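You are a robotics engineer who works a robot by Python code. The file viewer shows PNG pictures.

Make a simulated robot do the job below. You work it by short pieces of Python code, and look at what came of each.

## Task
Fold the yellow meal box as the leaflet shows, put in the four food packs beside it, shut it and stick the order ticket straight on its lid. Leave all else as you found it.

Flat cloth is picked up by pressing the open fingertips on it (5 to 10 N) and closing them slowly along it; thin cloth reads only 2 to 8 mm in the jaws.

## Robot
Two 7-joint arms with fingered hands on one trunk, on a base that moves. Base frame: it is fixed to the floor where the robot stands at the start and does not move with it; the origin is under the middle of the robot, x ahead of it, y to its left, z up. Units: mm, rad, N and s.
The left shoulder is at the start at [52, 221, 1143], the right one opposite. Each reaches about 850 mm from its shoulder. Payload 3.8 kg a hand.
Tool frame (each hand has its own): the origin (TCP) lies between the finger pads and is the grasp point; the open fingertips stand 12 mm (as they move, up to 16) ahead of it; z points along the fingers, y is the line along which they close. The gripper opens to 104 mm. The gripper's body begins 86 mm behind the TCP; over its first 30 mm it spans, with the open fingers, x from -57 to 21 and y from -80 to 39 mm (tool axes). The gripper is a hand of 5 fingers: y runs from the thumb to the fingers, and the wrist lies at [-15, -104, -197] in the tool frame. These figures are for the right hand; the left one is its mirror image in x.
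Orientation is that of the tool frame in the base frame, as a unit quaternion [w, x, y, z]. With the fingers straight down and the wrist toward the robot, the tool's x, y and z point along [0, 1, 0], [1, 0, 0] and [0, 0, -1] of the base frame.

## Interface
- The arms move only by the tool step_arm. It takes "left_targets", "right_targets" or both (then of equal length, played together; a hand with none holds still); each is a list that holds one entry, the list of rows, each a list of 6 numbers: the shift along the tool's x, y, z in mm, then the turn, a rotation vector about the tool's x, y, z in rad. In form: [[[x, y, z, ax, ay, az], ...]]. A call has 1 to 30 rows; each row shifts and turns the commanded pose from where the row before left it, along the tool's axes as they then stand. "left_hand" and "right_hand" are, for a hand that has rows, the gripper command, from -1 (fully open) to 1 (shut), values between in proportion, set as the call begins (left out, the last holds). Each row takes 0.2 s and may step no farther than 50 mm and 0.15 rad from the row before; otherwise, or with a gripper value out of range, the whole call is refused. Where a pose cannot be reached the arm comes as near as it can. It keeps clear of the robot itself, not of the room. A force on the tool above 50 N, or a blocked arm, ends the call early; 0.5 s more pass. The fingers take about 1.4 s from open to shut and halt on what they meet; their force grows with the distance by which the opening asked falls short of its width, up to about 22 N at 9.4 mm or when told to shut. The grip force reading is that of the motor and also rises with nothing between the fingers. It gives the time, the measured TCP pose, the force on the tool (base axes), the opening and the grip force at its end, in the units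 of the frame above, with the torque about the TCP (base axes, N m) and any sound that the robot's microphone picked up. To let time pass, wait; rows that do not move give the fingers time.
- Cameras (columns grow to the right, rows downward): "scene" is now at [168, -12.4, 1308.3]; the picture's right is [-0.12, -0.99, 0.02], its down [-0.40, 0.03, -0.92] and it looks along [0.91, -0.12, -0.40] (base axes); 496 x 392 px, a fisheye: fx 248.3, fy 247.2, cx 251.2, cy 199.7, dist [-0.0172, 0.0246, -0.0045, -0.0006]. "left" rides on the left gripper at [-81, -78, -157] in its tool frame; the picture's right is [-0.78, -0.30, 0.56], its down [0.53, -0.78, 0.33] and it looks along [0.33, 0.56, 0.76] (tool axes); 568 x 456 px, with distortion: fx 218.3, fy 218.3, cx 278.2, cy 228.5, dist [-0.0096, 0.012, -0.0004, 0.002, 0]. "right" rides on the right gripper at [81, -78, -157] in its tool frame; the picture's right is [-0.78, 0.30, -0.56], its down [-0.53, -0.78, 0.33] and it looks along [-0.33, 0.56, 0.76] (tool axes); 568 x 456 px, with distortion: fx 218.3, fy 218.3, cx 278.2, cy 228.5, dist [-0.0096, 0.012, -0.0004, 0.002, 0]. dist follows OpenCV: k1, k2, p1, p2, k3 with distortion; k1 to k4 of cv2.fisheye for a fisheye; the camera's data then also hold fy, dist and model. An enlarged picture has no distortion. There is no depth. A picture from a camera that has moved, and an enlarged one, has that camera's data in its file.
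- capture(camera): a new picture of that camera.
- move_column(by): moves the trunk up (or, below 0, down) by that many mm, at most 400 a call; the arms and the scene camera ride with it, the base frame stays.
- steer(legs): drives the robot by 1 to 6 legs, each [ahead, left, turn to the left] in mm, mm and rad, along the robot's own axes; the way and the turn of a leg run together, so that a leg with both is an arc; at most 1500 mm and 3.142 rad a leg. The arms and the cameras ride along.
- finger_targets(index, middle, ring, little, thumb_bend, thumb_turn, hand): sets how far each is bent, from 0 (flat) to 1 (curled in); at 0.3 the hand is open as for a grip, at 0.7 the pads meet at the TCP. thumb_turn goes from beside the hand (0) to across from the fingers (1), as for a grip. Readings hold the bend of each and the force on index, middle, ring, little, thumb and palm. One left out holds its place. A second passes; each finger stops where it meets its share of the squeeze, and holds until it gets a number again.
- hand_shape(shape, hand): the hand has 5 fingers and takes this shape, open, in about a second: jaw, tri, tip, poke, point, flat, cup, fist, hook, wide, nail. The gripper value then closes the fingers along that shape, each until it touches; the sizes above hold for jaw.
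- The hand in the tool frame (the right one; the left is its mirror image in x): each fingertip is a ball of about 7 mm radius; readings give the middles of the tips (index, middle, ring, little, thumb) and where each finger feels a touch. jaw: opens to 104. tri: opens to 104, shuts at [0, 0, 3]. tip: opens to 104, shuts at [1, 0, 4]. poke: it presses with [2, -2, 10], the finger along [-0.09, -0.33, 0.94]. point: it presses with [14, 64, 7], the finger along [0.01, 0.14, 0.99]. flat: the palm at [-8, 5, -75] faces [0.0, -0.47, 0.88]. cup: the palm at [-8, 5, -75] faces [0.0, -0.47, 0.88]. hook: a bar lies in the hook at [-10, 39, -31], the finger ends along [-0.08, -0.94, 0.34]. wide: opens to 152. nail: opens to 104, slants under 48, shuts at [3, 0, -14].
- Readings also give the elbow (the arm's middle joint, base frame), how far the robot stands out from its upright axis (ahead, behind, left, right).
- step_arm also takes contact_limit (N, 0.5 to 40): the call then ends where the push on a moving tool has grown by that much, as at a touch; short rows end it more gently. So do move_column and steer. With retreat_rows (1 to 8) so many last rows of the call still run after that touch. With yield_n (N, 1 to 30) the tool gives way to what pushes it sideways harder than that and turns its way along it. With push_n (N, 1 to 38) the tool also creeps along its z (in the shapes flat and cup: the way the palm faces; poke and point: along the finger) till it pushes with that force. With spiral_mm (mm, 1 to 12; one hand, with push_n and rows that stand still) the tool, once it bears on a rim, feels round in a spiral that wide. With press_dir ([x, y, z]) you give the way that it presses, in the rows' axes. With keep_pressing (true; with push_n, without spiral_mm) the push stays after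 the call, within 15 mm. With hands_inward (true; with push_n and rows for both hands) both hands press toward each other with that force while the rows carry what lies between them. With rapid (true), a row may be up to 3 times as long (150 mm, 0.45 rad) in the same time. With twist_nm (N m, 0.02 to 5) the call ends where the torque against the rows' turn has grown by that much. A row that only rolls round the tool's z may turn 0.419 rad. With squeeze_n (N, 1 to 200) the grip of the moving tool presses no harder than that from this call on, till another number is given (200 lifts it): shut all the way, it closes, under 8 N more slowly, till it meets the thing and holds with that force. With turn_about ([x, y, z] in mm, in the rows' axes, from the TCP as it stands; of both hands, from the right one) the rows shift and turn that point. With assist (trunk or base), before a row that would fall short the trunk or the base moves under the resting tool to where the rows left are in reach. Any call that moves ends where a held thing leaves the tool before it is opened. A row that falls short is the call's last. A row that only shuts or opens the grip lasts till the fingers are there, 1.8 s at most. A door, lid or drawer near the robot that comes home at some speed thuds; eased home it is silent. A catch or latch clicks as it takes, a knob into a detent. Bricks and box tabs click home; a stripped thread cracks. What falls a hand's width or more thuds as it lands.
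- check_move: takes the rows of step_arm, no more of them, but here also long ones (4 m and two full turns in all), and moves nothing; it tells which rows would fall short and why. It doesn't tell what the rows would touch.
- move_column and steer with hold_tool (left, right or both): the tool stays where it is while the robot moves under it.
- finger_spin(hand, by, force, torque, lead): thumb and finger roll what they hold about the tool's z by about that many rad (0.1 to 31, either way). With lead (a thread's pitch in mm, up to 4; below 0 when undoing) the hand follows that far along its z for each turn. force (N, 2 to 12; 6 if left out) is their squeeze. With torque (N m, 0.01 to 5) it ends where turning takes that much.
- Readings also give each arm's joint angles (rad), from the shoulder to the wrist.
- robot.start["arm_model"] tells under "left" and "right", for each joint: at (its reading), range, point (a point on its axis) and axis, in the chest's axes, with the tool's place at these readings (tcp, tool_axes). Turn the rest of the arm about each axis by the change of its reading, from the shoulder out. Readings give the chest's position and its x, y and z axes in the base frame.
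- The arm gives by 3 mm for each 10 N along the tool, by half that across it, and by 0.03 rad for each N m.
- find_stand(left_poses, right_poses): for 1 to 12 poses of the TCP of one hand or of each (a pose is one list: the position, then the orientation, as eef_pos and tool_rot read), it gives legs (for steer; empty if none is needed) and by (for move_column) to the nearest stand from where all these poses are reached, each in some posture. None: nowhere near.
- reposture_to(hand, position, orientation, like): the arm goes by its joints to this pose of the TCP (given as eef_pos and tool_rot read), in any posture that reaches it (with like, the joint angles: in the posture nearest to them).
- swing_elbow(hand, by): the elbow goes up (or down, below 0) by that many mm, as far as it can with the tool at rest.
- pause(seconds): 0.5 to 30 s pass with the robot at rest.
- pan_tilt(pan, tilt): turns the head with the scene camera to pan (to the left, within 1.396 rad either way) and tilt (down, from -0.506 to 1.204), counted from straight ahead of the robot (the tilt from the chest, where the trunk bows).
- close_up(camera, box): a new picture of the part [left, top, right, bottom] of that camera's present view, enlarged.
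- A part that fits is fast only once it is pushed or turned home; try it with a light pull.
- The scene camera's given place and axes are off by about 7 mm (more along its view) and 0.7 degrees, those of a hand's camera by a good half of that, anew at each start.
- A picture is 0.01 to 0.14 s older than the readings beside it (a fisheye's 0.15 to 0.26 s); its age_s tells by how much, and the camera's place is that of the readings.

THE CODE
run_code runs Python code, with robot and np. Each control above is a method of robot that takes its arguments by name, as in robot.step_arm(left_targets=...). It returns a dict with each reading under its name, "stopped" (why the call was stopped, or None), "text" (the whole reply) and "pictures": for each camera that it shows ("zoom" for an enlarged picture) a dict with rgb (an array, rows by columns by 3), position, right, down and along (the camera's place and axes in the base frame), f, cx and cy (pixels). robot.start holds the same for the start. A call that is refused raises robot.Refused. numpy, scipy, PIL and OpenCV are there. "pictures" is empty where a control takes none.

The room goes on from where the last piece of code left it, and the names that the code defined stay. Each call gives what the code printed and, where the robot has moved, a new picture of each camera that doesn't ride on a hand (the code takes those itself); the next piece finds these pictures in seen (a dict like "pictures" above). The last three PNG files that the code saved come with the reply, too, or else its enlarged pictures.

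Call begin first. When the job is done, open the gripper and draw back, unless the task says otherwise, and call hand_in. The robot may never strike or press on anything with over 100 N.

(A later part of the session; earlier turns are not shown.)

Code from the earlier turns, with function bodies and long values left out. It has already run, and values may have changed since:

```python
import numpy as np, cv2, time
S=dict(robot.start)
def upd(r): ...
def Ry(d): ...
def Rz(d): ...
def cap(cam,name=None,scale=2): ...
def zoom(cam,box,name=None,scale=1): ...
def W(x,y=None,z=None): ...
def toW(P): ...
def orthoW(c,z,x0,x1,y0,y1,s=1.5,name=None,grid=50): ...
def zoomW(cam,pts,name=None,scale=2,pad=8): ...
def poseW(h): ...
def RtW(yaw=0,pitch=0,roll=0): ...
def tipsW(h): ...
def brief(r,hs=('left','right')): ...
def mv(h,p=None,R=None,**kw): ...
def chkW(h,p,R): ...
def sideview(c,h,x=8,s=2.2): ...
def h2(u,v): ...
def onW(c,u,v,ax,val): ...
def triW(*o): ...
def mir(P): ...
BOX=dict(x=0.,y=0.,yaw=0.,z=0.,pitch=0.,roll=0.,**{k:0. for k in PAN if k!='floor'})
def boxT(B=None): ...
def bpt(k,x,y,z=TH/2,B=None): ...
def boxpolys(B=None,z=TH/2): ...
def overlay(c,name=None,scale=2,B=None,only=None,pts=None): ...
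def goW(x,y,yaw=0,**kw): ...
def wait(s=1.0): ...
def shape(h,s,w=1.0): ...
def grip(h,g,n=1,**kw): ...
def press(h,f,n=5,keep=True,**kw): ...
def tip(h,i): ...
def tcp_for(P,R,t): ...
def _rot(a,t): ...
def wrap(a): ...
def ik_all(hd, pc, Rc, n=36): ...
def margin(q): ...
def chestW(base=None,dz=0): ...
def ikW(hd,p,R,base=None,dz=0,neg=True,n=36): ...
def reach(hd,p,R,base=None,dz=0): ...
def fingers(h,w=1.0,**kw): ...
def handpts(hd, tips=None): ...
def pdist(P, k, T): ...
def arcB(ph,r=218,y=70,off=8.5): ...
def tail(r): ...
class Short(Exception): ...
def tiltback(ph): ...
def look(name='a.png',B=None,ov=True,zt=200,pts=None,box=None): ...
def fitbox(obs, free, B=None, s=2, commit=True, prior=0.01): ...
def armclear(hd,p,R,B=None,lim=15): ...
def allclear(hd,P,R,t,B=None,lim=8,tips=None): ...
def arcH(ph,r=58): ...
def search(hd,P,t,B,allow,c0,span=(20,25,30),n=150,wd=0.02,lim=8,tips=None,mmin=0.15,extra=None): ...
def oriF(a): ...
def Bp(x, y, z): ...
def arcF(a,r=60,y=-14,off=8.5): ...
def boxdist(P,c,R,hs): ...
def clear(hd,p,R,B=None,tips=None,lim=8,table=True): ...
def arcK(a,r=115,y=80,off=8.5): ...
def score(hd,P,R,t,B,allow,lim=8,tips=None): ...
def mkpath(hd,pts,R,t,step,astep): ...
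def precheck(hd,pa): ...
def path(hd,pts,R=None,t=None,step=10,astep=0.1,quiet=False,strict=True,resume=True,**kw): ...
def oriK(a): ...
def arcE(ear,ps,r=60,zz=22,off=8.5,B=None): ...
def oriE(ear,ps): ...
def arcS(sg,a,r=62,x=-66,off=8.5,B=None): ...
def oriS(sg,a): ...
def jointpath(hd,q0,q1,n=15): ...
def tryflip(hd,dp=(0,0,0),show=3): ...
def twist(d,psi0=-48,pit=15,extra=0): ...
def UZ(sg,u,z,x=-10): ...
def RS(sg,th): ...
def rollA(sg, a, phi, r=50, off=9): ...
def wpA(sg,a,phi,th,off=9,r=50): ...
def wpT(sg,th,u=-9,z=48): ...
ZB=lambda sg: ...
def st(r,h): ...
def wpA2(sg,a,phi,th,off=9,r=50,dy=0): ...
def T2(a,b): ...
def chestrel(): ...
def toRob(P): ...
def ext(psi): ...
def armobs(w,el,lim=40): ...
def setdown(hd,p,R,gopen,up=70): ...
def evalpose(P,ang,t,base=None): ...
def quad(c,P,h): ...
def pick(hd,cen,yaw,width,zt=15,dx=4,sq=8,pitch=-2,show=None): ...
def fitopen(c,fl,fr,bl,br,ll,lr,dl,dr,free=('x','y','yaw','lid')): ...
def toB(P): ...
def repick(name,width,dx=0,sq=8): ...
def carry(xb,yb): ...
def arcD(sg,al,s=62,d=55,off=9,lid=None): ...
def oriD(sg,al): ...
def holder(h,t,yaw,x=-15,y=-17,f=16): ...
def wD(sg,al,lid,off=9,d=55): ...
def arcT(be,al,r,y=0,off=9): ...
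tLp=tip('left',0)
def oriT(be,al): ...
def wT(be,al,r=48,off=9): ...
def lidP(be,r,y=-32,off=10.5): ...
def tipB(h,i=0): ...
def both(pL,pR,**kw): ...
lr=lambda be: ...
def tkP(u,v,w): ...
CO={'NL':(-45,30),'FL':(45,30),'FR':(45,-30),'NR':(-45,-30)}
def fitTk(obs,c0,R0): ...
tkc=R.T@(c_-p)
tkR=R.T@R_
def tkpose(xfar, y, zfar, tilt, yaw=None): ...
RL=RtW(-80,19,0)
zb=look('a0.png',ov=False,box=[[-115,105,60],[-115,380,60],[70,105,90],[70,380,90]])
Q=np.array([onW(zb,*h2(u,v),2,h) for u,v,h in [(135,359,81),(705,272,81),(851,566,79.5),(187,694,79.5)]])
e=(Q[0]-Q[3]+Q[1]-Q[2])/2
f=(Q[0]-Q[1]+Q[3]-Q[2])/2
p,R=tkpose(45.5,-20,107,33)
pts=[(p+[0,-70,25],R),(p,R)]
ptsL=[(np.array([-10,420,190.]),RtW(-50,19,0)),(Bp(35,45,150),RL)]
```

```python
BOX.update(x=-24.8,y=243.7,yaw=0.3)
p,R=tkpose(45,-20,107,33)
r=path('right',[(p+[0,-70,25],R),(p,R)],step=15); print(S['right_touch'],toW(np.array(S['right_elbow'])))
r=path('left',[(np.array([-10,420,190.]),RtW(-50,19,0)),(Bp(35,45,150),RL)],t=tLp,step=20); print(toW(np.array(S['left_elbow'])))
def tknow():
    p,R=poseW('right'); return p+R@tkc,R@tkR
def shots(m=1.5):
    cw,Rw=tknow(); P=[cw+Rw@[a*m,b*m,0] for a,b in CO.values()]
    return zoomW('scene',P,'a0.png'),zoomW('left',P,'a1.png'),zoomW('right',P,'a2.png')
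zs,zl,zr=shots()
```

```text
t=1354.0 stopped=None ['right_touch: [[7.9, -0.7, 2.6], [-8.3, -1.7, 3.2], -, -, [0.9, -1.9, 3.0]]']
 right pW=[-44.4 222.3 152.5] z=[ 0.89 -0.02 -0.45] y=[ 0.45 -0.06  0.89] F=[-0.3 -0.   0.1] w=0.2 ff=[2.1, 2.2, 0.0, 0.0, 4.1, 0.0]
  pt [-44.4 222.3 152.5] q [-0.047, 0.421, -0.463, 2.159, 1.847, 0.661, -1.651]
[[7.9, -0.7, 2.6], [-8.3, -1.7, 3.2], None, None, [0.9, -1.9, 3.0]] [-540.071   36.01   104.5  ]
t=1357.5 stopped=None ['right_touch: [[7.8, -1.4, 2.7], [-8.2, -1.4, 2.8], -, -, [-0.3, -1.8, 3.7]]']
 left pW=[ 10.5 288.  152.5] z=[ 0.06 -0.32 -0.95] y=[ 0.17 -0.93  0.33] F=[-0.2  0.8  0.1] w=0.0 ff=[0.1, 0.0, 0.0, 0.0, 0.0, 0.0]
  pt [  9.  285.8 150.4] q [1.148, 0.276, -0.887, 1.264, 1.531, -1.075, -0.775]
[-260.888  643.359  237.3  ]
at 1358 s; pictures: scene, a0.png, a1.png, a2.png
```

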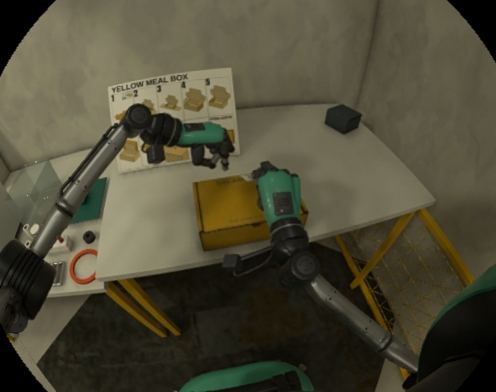

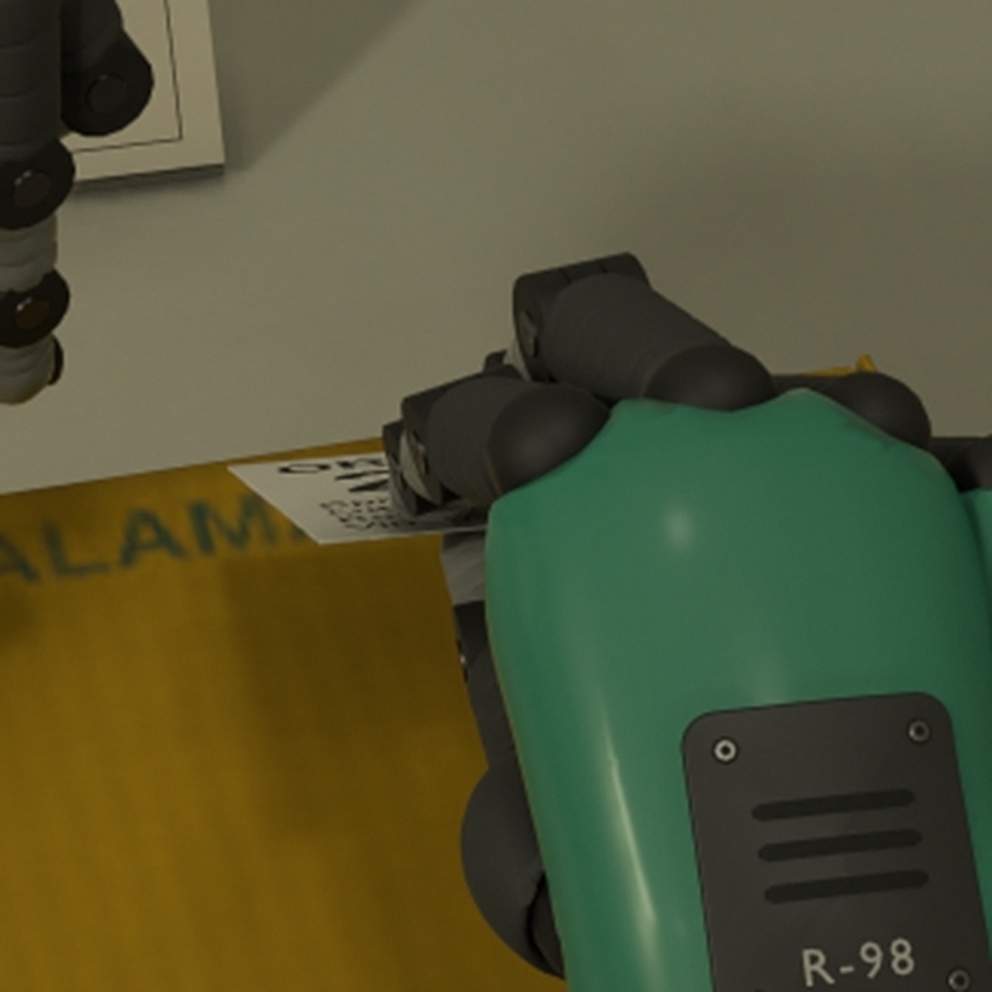

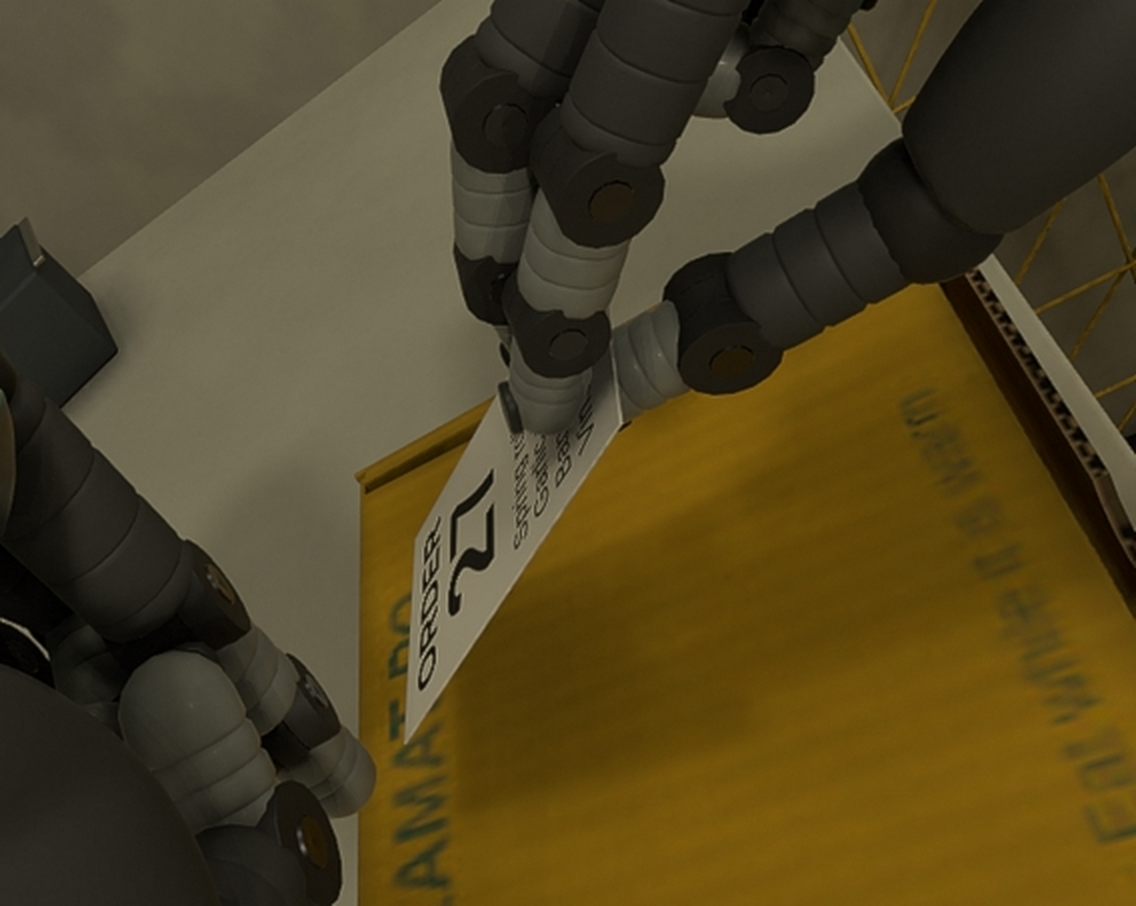

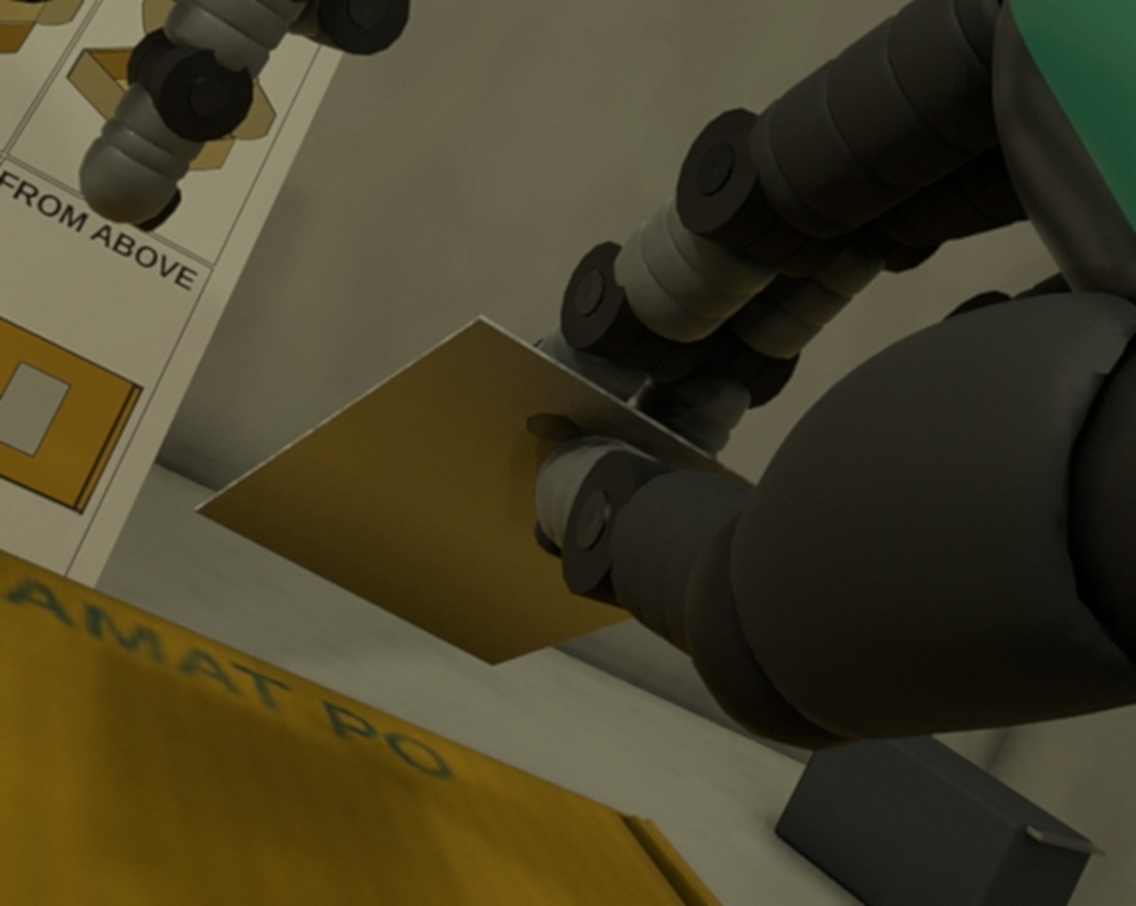

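```python
cw,Rw=tknow()
c_,R_=fitTk([(zs,'FL',228,467),(zs,'NL',319,543),(zl,'NL',623,425),(zl,'FL',404,748),(zl,'FR',414,538),(zr,'NL',481,316),(zr,'FL',195,511),(zr,'FR',494,665)],cw,Rw)
print({k:toB(c_+R_@np.r_[v,0]).round(1) for k,v in CO.items()})
print('lid corner BR by left cam',toB(onW(zl,*h2(367,495),2,81)).round(1),'back edge',toB(onW(zl,*h2(359,600),2,81)).round(1),toB(onW(zl,*h2(358,895),2,81)).round(1))
p,R=poseW('right'); print((R.T@(c_-p)).round(1),tkc.round(1))
tkc=R.T@(c_-p); tkR=R.T@R_
```

```text
centre [-15.1 222.9 132.3] ypr [-1.6 33.5  1.7] res [1.2 1.1 1.3 1.  0.7 1.1 1.2 0.6]
{'NL': array([-26.4,  10.4, 157.9]), 'FL': array([ 48.6,   7.8, 108.1]), 'FR': array([ 45.6, -52.1, 106.7]), 'NR': array([-29.4, -49.6, 156.4])}
lid corner BR by left cam [  77.3 -111.    81. ] back edge [ 80.1 -70.4  81. ] [80.1 18.6 81. ]
[ 1.1 -4.9 35.4] [ 0.7 -5.4 32.4]
at 1358 s; pictures: none, as the robot has not moved
```

```python
p,R=tkpose(45,-20,85,33)
r=path('right',[(p,R)],step=4,astep=0.02,quiet=True); st(r,'right')
r=path('left',[(Bp(35,40,130),RL)],t=tLp,step=10,quiet=True)
zs,zl,zr=shots()
```

```text
t=1359.2 F [ 0.4 -0.1  0.1] ff [1.9, 2.0, 0.0, 0.1, 3.8, 0.1] y [3.8, 4.2, -5.4, -5.5, -8.0] None []
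at 1360 s; pictures: scene, a0.png, a1.png, a2.png
```

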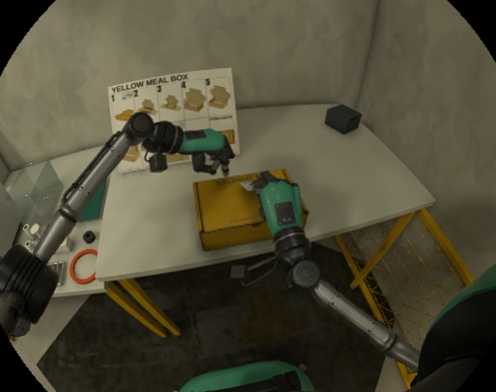

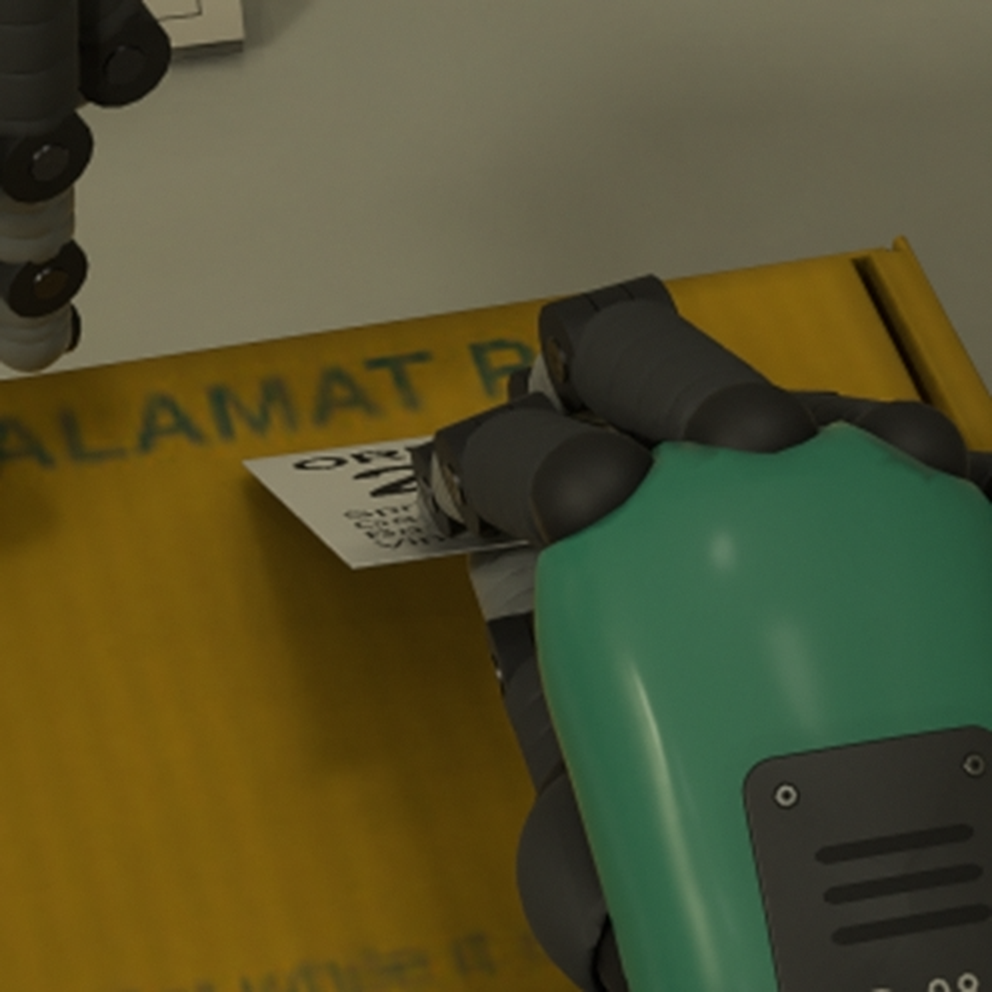

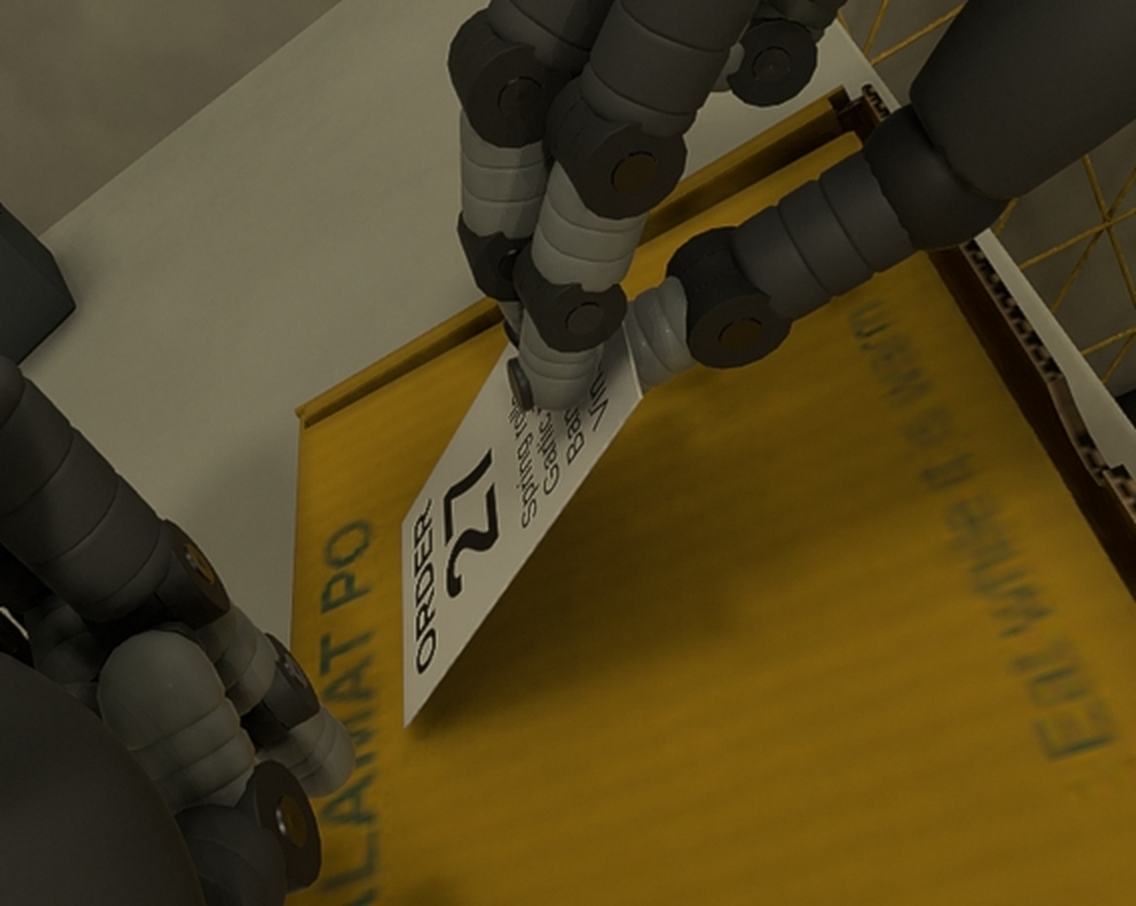

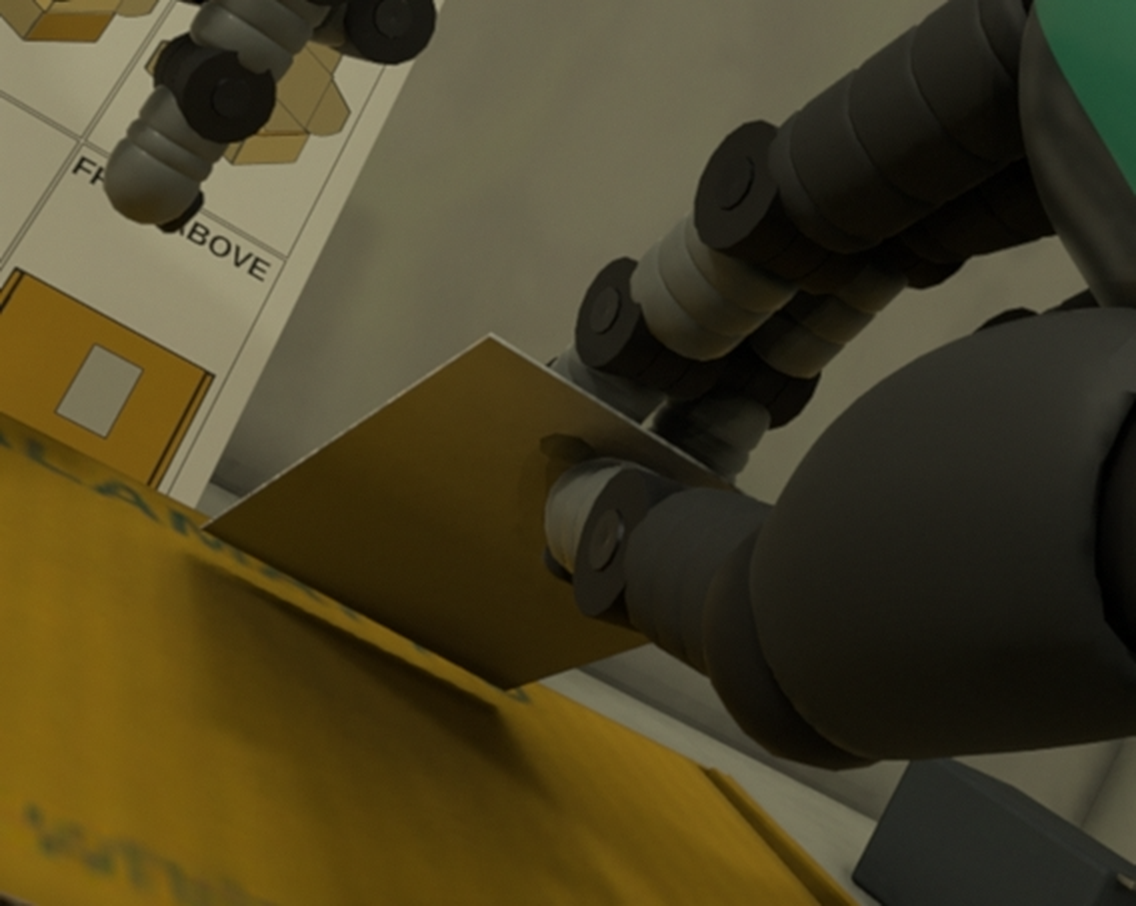

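```python
cw,Rw=tknow()
c_,R_=fitTk([(zs,'FL',244,462),(zs,'NL',353,568),(zl,'NL',642,396),(zl,'FL',405,727),(zl,'FR',402,522),(zr,'NL',491,334),(zr,'FL',201,529),(zr,'FR',505,690)],cw,Rw)
print({k:toB(c_+R_@np.r_[v,0]).round(1) for k,v in CO.items()})
p,R=poseW('right'); tkc=R.T@(c_-p); tkR=R.T@R_
tP=np.array([0,-1.5,2.8]); pin=tkR.T@(tP-tkc); print('pinch in ticket',pin.round(1))
def laypose(tilt,nat,xfar=45,y=-20,zfar=81):
    Rt=Rz(BOX['yaw'])@Ry(tilt); P=Bp(xfar,y,zfar)+Rt@(pin*[1,1,0]-[45,0,0])
    return P,Rz(BOX['yaw'])@Ry(nat)@tkR.T
for tilt,nat in [(33,33),(28,37),(24,40),(20,43),(16,46)]:
    P,R=laypose(tilt,nat); print(tilt,toB(P).round(1),clear('right',P-R@tP,R,lim=20))
r=path('right',[laypose(33,33),laypose(28,37),laypose(24,40)],t=tP,step=2,astep=0.02,quiet=True,contact_limit=4); st(r,'right'); print(S['right_touch'])
zs,zl,zr=shots(1.6)
```

```text
centre [-16.9 222.2 108.4] ypr [ 0.5 32.3  1.2] res [0.8 0.9 0.8 0.6 0.3 0.4 0.4 0.7]
{'NL': array([-30. ,   8.3, 133. ]), 'FL': array([46. ,  8.6, 84.9]), 'FR': array([ 45.6, -51.4,  83.9]), 'NR': array([-30.5, -51.7, 132. ])}
pinch in ticket [-34.2   1.5  -0.1]
33 [-21.4 -18.5 124.1] {}
28 [-24.9 -18.5 118.2] {}
24 [-27.3 -18.5 113.2] {'front/thp': 20, 'lid/thd': 20}
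20 [-29.4 -18.5 108.1] {'front/thp': 18, 'front/thd': 19, 'lid/thp': 20, 'lid/thd': 15, 'tuck/thp': 20, 'tuck/thd': 19}
16 [-31.1 -18.5 102.8] {'front/thp': 15, 'front/thd': 16, 'lid/f0d': 19, 'lid/f1d': 20, 'lid/thp': 18, 'lid/thd': 10, 'tuck/thp': 18, 'tuck/thd': 16}
t=1362.4 F [-0.3 -0.   0.9] ff [2.2, 2.3, 0.0, 0.0, 4.4, 0.1] y [3.8, 4.1, -5.4, -5.5, -8.0] None []
[[8.5, -1.3, 5.0], [-8.9, -1.1, 5.6], None, None, [-0.1, -1.7, 1.8]]
at 1362 s; pictures: scene, a0.png, a1.png, a2.png
```

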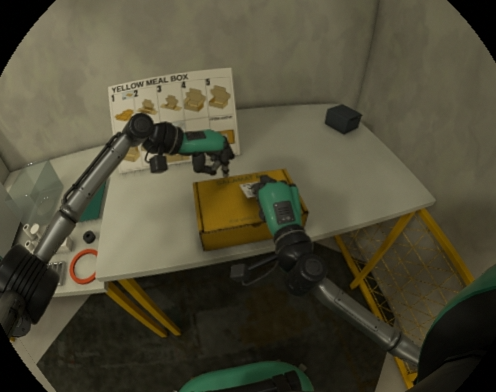

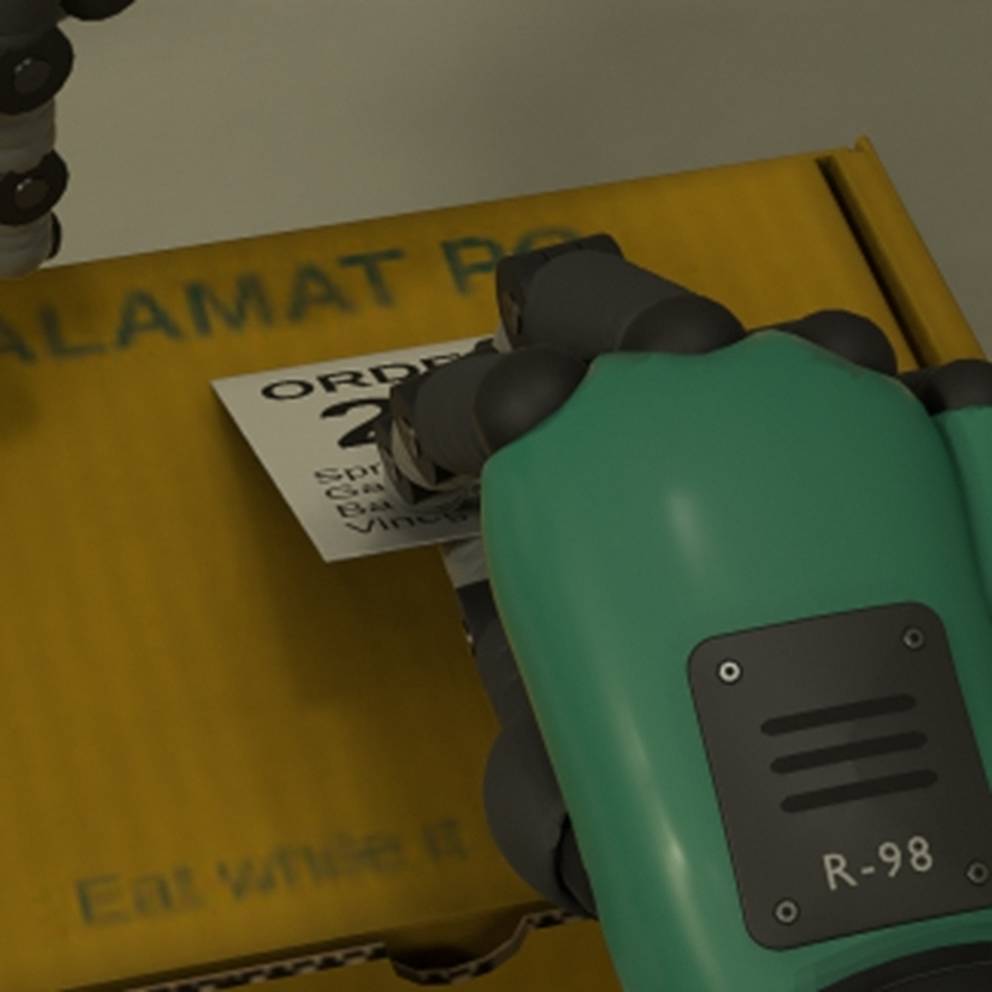

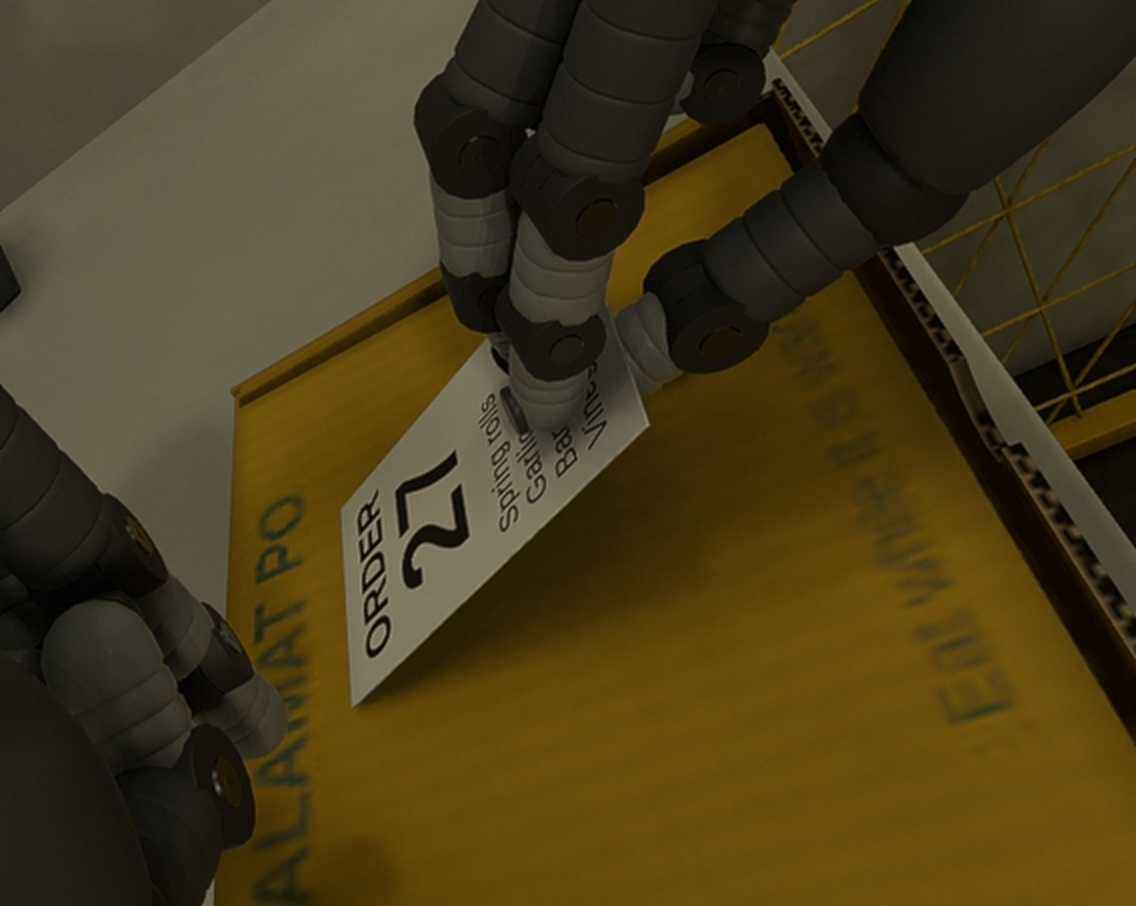

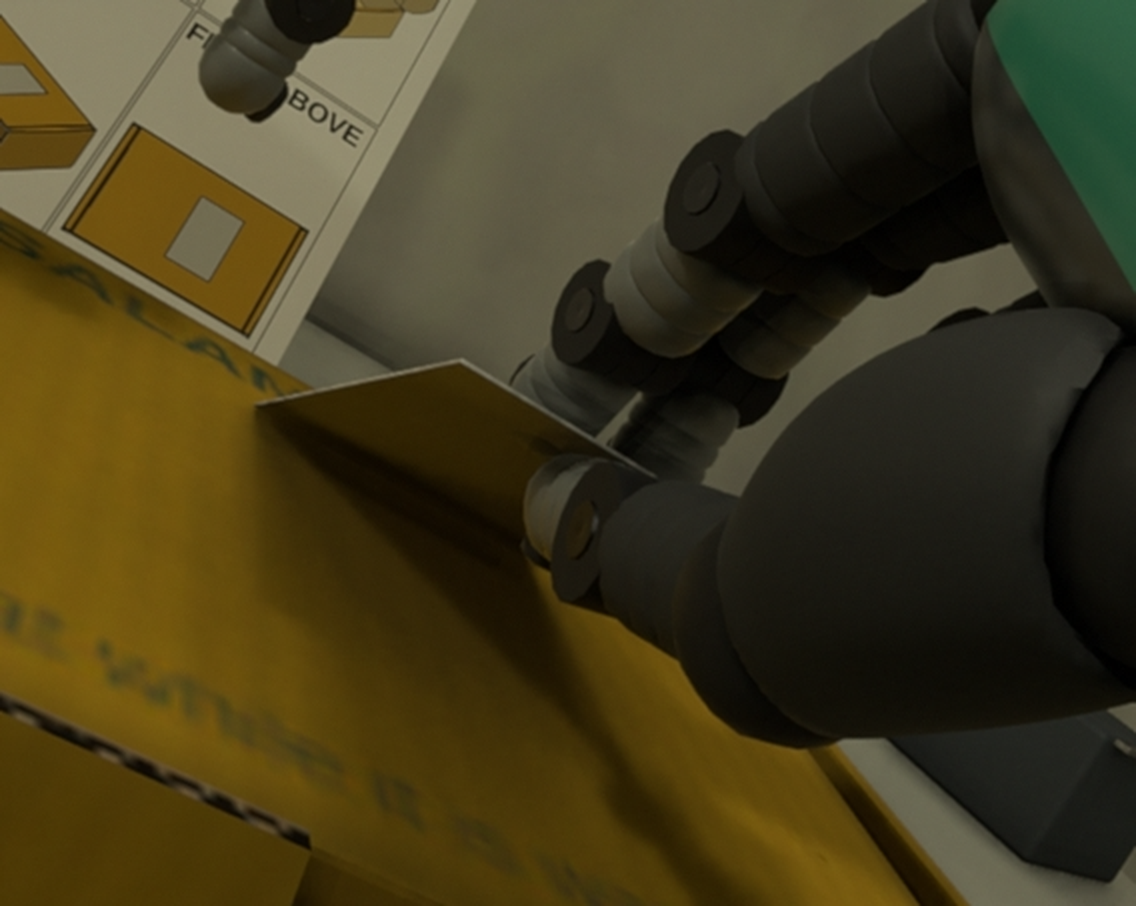

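```python
def edge(c,a,b,h=81,nm=''):
    A,B_=[toB(onW(c,*h2(*q),2,h)) for q in (a,b)]; d=A-B_
    print(nm,A[:2].round(1),B_[:2].round(1),'len',np.linalg.norm(d).round(1),'angle',(np.degrees(np.arctan2(d[1],d[0]))-90).round(2))
edge(zl,(353,707),(341,508),nm='L far edge'); edge(zl,(215,895),(235,407),nm='L back edge'); edge(zl,(1130,738),(764,124),79.5,nm='L front edge')
edge(zs,(210,381),(495,334),nm='S far edge'); edge(zs,(50,267),(815,157),nm='S back edge')
c_,R_=fitTk([(zs,'FL',210,381),(zs,'NL',328,562),(zl,'NL',649,426),(zl,'FL',353,707),(zl,'FR',341,508),(zr,'NL',461,359),(zr,'FL',256,405)],*tknow())
print({k:toB(c_+R_@np.r_[v,0]).round(1) for k,v in CO.items()})
```

```text
L far edge [44.9  9.9] [ 45.2 -50.1] len 59.9 angle 0.36
L back edge [80.3 42.1] [  80.2 -113.9] len 156.0 angle -0.04
L front edge [-74.3  64.1] [ -74.8 -107.2] len 171.4 angle -0.18
S far edge [43.6 10.3] [ 44.  -41.4] len 51.8 angle 0.45
S back edge [79.3 31.9] [  77.6 -113.1] len 145.0 angle -0.68
centre [-20.5 223.4  99.2] ypr [ 0.4 24.3 -0.3] res [0.8 0.4 0.8 0.2 0.1 0.4 0.7]
{'NL': array([-37. ,   9.6, 117.6]), 'FL': array([45.1,  9.7, 80.6]), 'FR': array([ 45.3, -50.3,  80.9]), 'NR': array([-36.7, -50.4, 117.9])}
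at 1362 s; pictures: none, as the robot has not moved
```

```python
r=path('right',[laypose(20,43),laypose(17,45)],t=tP,step=2,astep=0.02,quiet=True,contact_limit=4); st(r,'right'); print(S['right_touch'])
# distance between the hands at the planned press
PLt=Bp(35,-20,81+3.5+7.5)
def handgap(pl,Rl):
    pr,Rr=poseW('right'); A=handpts('left'); B_=handpts('right')
    a=np.array([Rl@q+pl for q,_,_ in A]); b=np.array([Rr@q+pr for q,_,_ in B_])
    d=np.linalg.norm(a[:,None]-b[None],axis=2)-np.array([q for _,q,_ in A])[:,None]-np.array([q for _,q,_ in B_])[None]
    i,j=np.unravel_index(d.argmin(),d.shape); return round(d.min(),1),A[i][2],B_[j][2]
print(handgap(PLt-RL@tLp,RL),clear('left',PLt-RL@tLp,RL,lim=12),S['left_fingertips'][0])
r=path('left',[(Bp(36,10,112),RL),(PLt+[0,0,9],RL)],t=tLp,step=8,quiet=True); print(tipB('left'))
zs,zl,zr=shots(1.6)
```

```text
t=1364.0 F [-0.3  0.1  1. ] ff [2.1, 2.9, 0.0, 0.0, 4.4, 0.0] y [3.8, 4.1, -5.4, -5.5, -8.0] None []
[[9.8, -1.2, 5.6], [-7.5, 0.4, 7.1], None, None, [0.5, -4.4, -1.3]]
(np.float64(44.2), 'thd', 'f0d') {'lid/f0d': 3} [-1.9, 0.7, 3.6]
[ 36.9 -20.4  97.7]
at 1366 s; pictures: scene, a0.png, a1.png, a2.png
```

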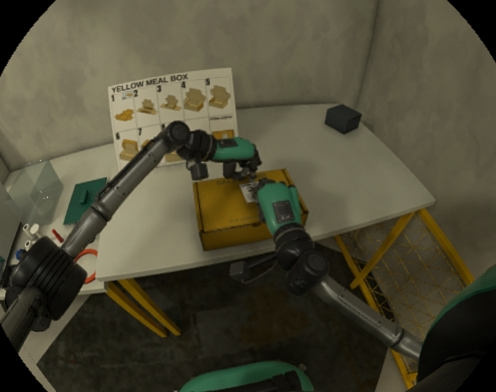

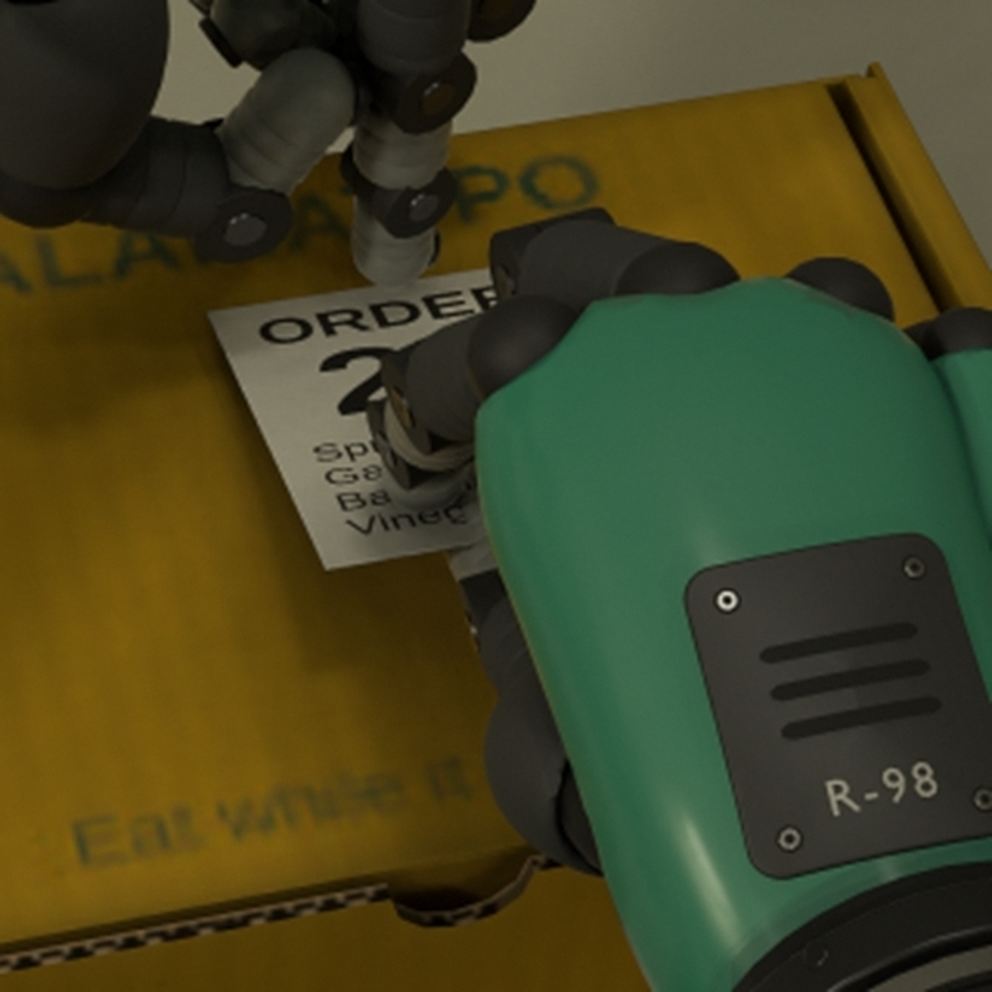

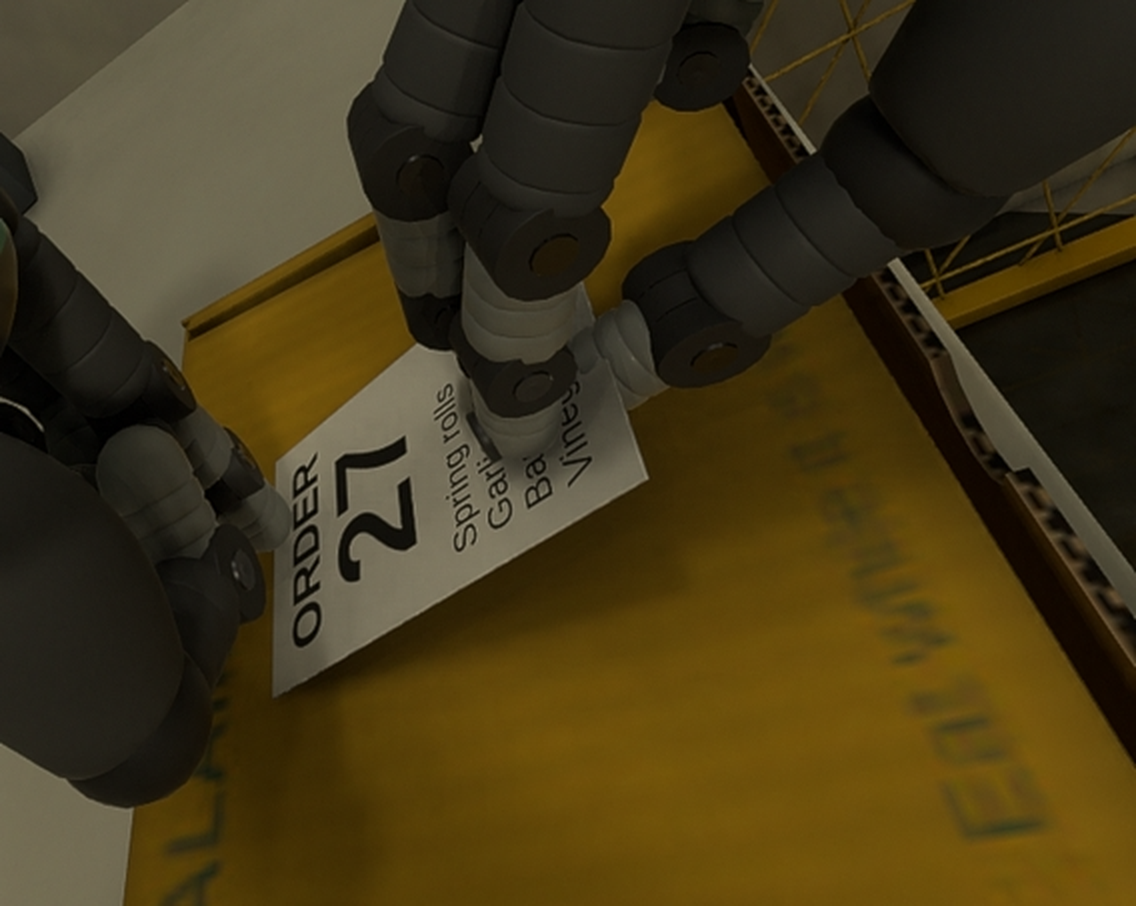

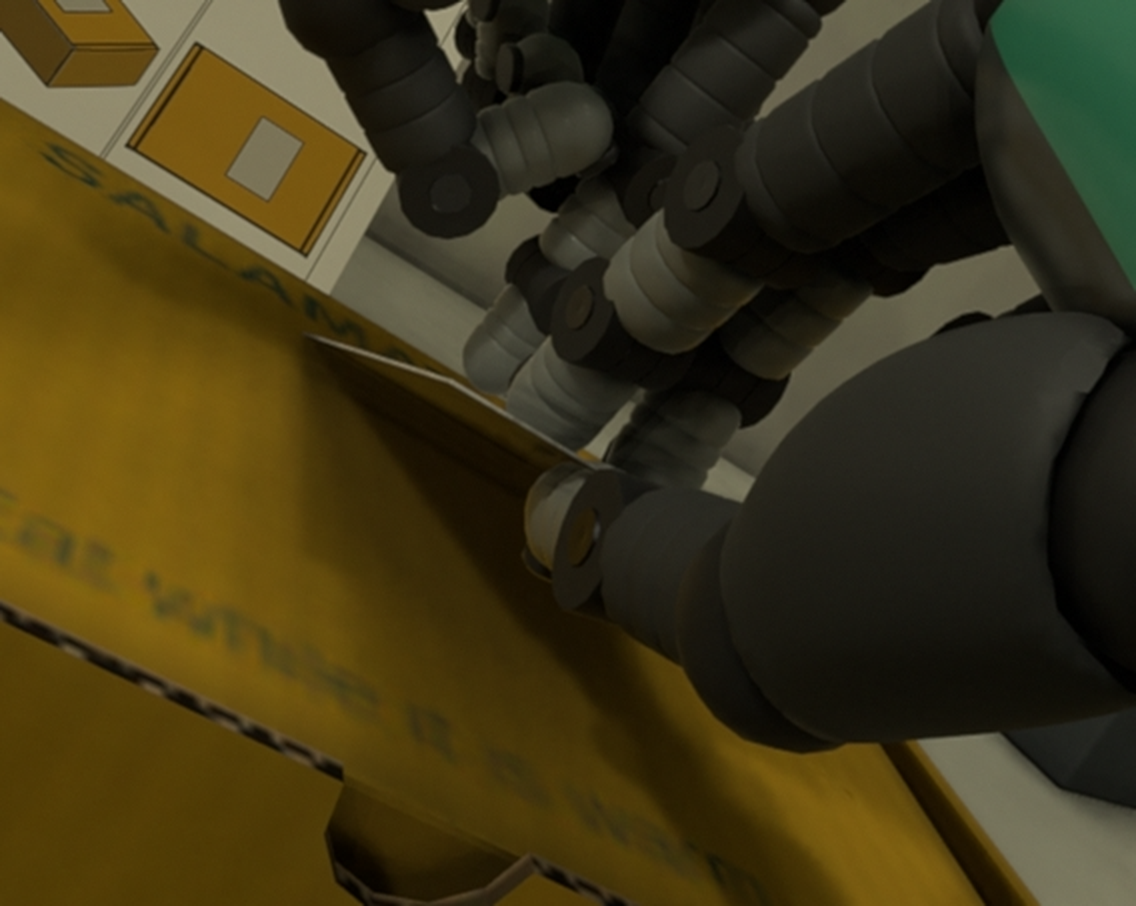

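```python
edge(zl,(273,698),(276,462),nm='L far edge'); edge(zl,(123,895),(188,338),nm='L back edge')
edge(zs,(208,311),(488,269),nm='S far edge')
p,R=poseW('left'); P=p+R@tLp
r=path('left',[P+[-3,0,-2]],t=tLp,step=2,quiet=True); print(tipB('left'))
for i in range(10):
    r=path('left',[P+[-3,0,-3-i]],t=tLp,step=1,quiet=True); print(tipB('left'),S['left_finger forces'][0],S['left_fingertips'][0])
    if S['left_finger forces'][0]>1.2: break
st(r,'left'); st(r,'right'); print(S['left_touch'])
zs,zl,zr=shots(1.6)
```

```text
L far edge [45.   9.3] [ 44.5 -50.8] len 60.0 angle -0.51
L back edge [81.2 39.7] [  78.5 -116. ] len 155.7 angle -0.98
S far edge [44.2 10.8] [ 43.5 -38.8] len 49.5 angle -0.72
[ 33.1 -19.6  95.3]
[ 34.7 -20.8  95.4] 0.0 [-1.9, 0.7, 3.6]
[ 32.2 -20.2  93.6] 0.1 [-1.9, 0.7, 3.6]
[ 34.7 -22.   91.6] 0.1 [-1.9, 0.7, 3.6]
[ 33.5 -19.9  92.5] 0.0 [-1.9, 0.7, 3.6]
[ 34.8 -19.7  91.1] 0.0 [-1.9, 0.7, 3.6]
[ 33.1 -20.   90.1] 1.8 [-1.9, 0.7, 3.6]
t=1371.2 F [ 1.1 -0.4  1.2] ff [1.8, 0.1, 0.0, 0.0, 0.0, 0.1] y [0.7, -4.7, -6.9, -7.7, -2.6] None []
t=1371.2 F [-0.2 -1.3 -0.2] ff [2.2, 3.2, 0.1, 0.0, 5.1, 0.1] y [5.5, 4.6, -5.4, -5.5, -8.0] None []
[[-4.8, 3.1, 10.9], None, None, None, None]
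at 1371 s; pictures: scene, a0.png, a1.png, a2.png
```

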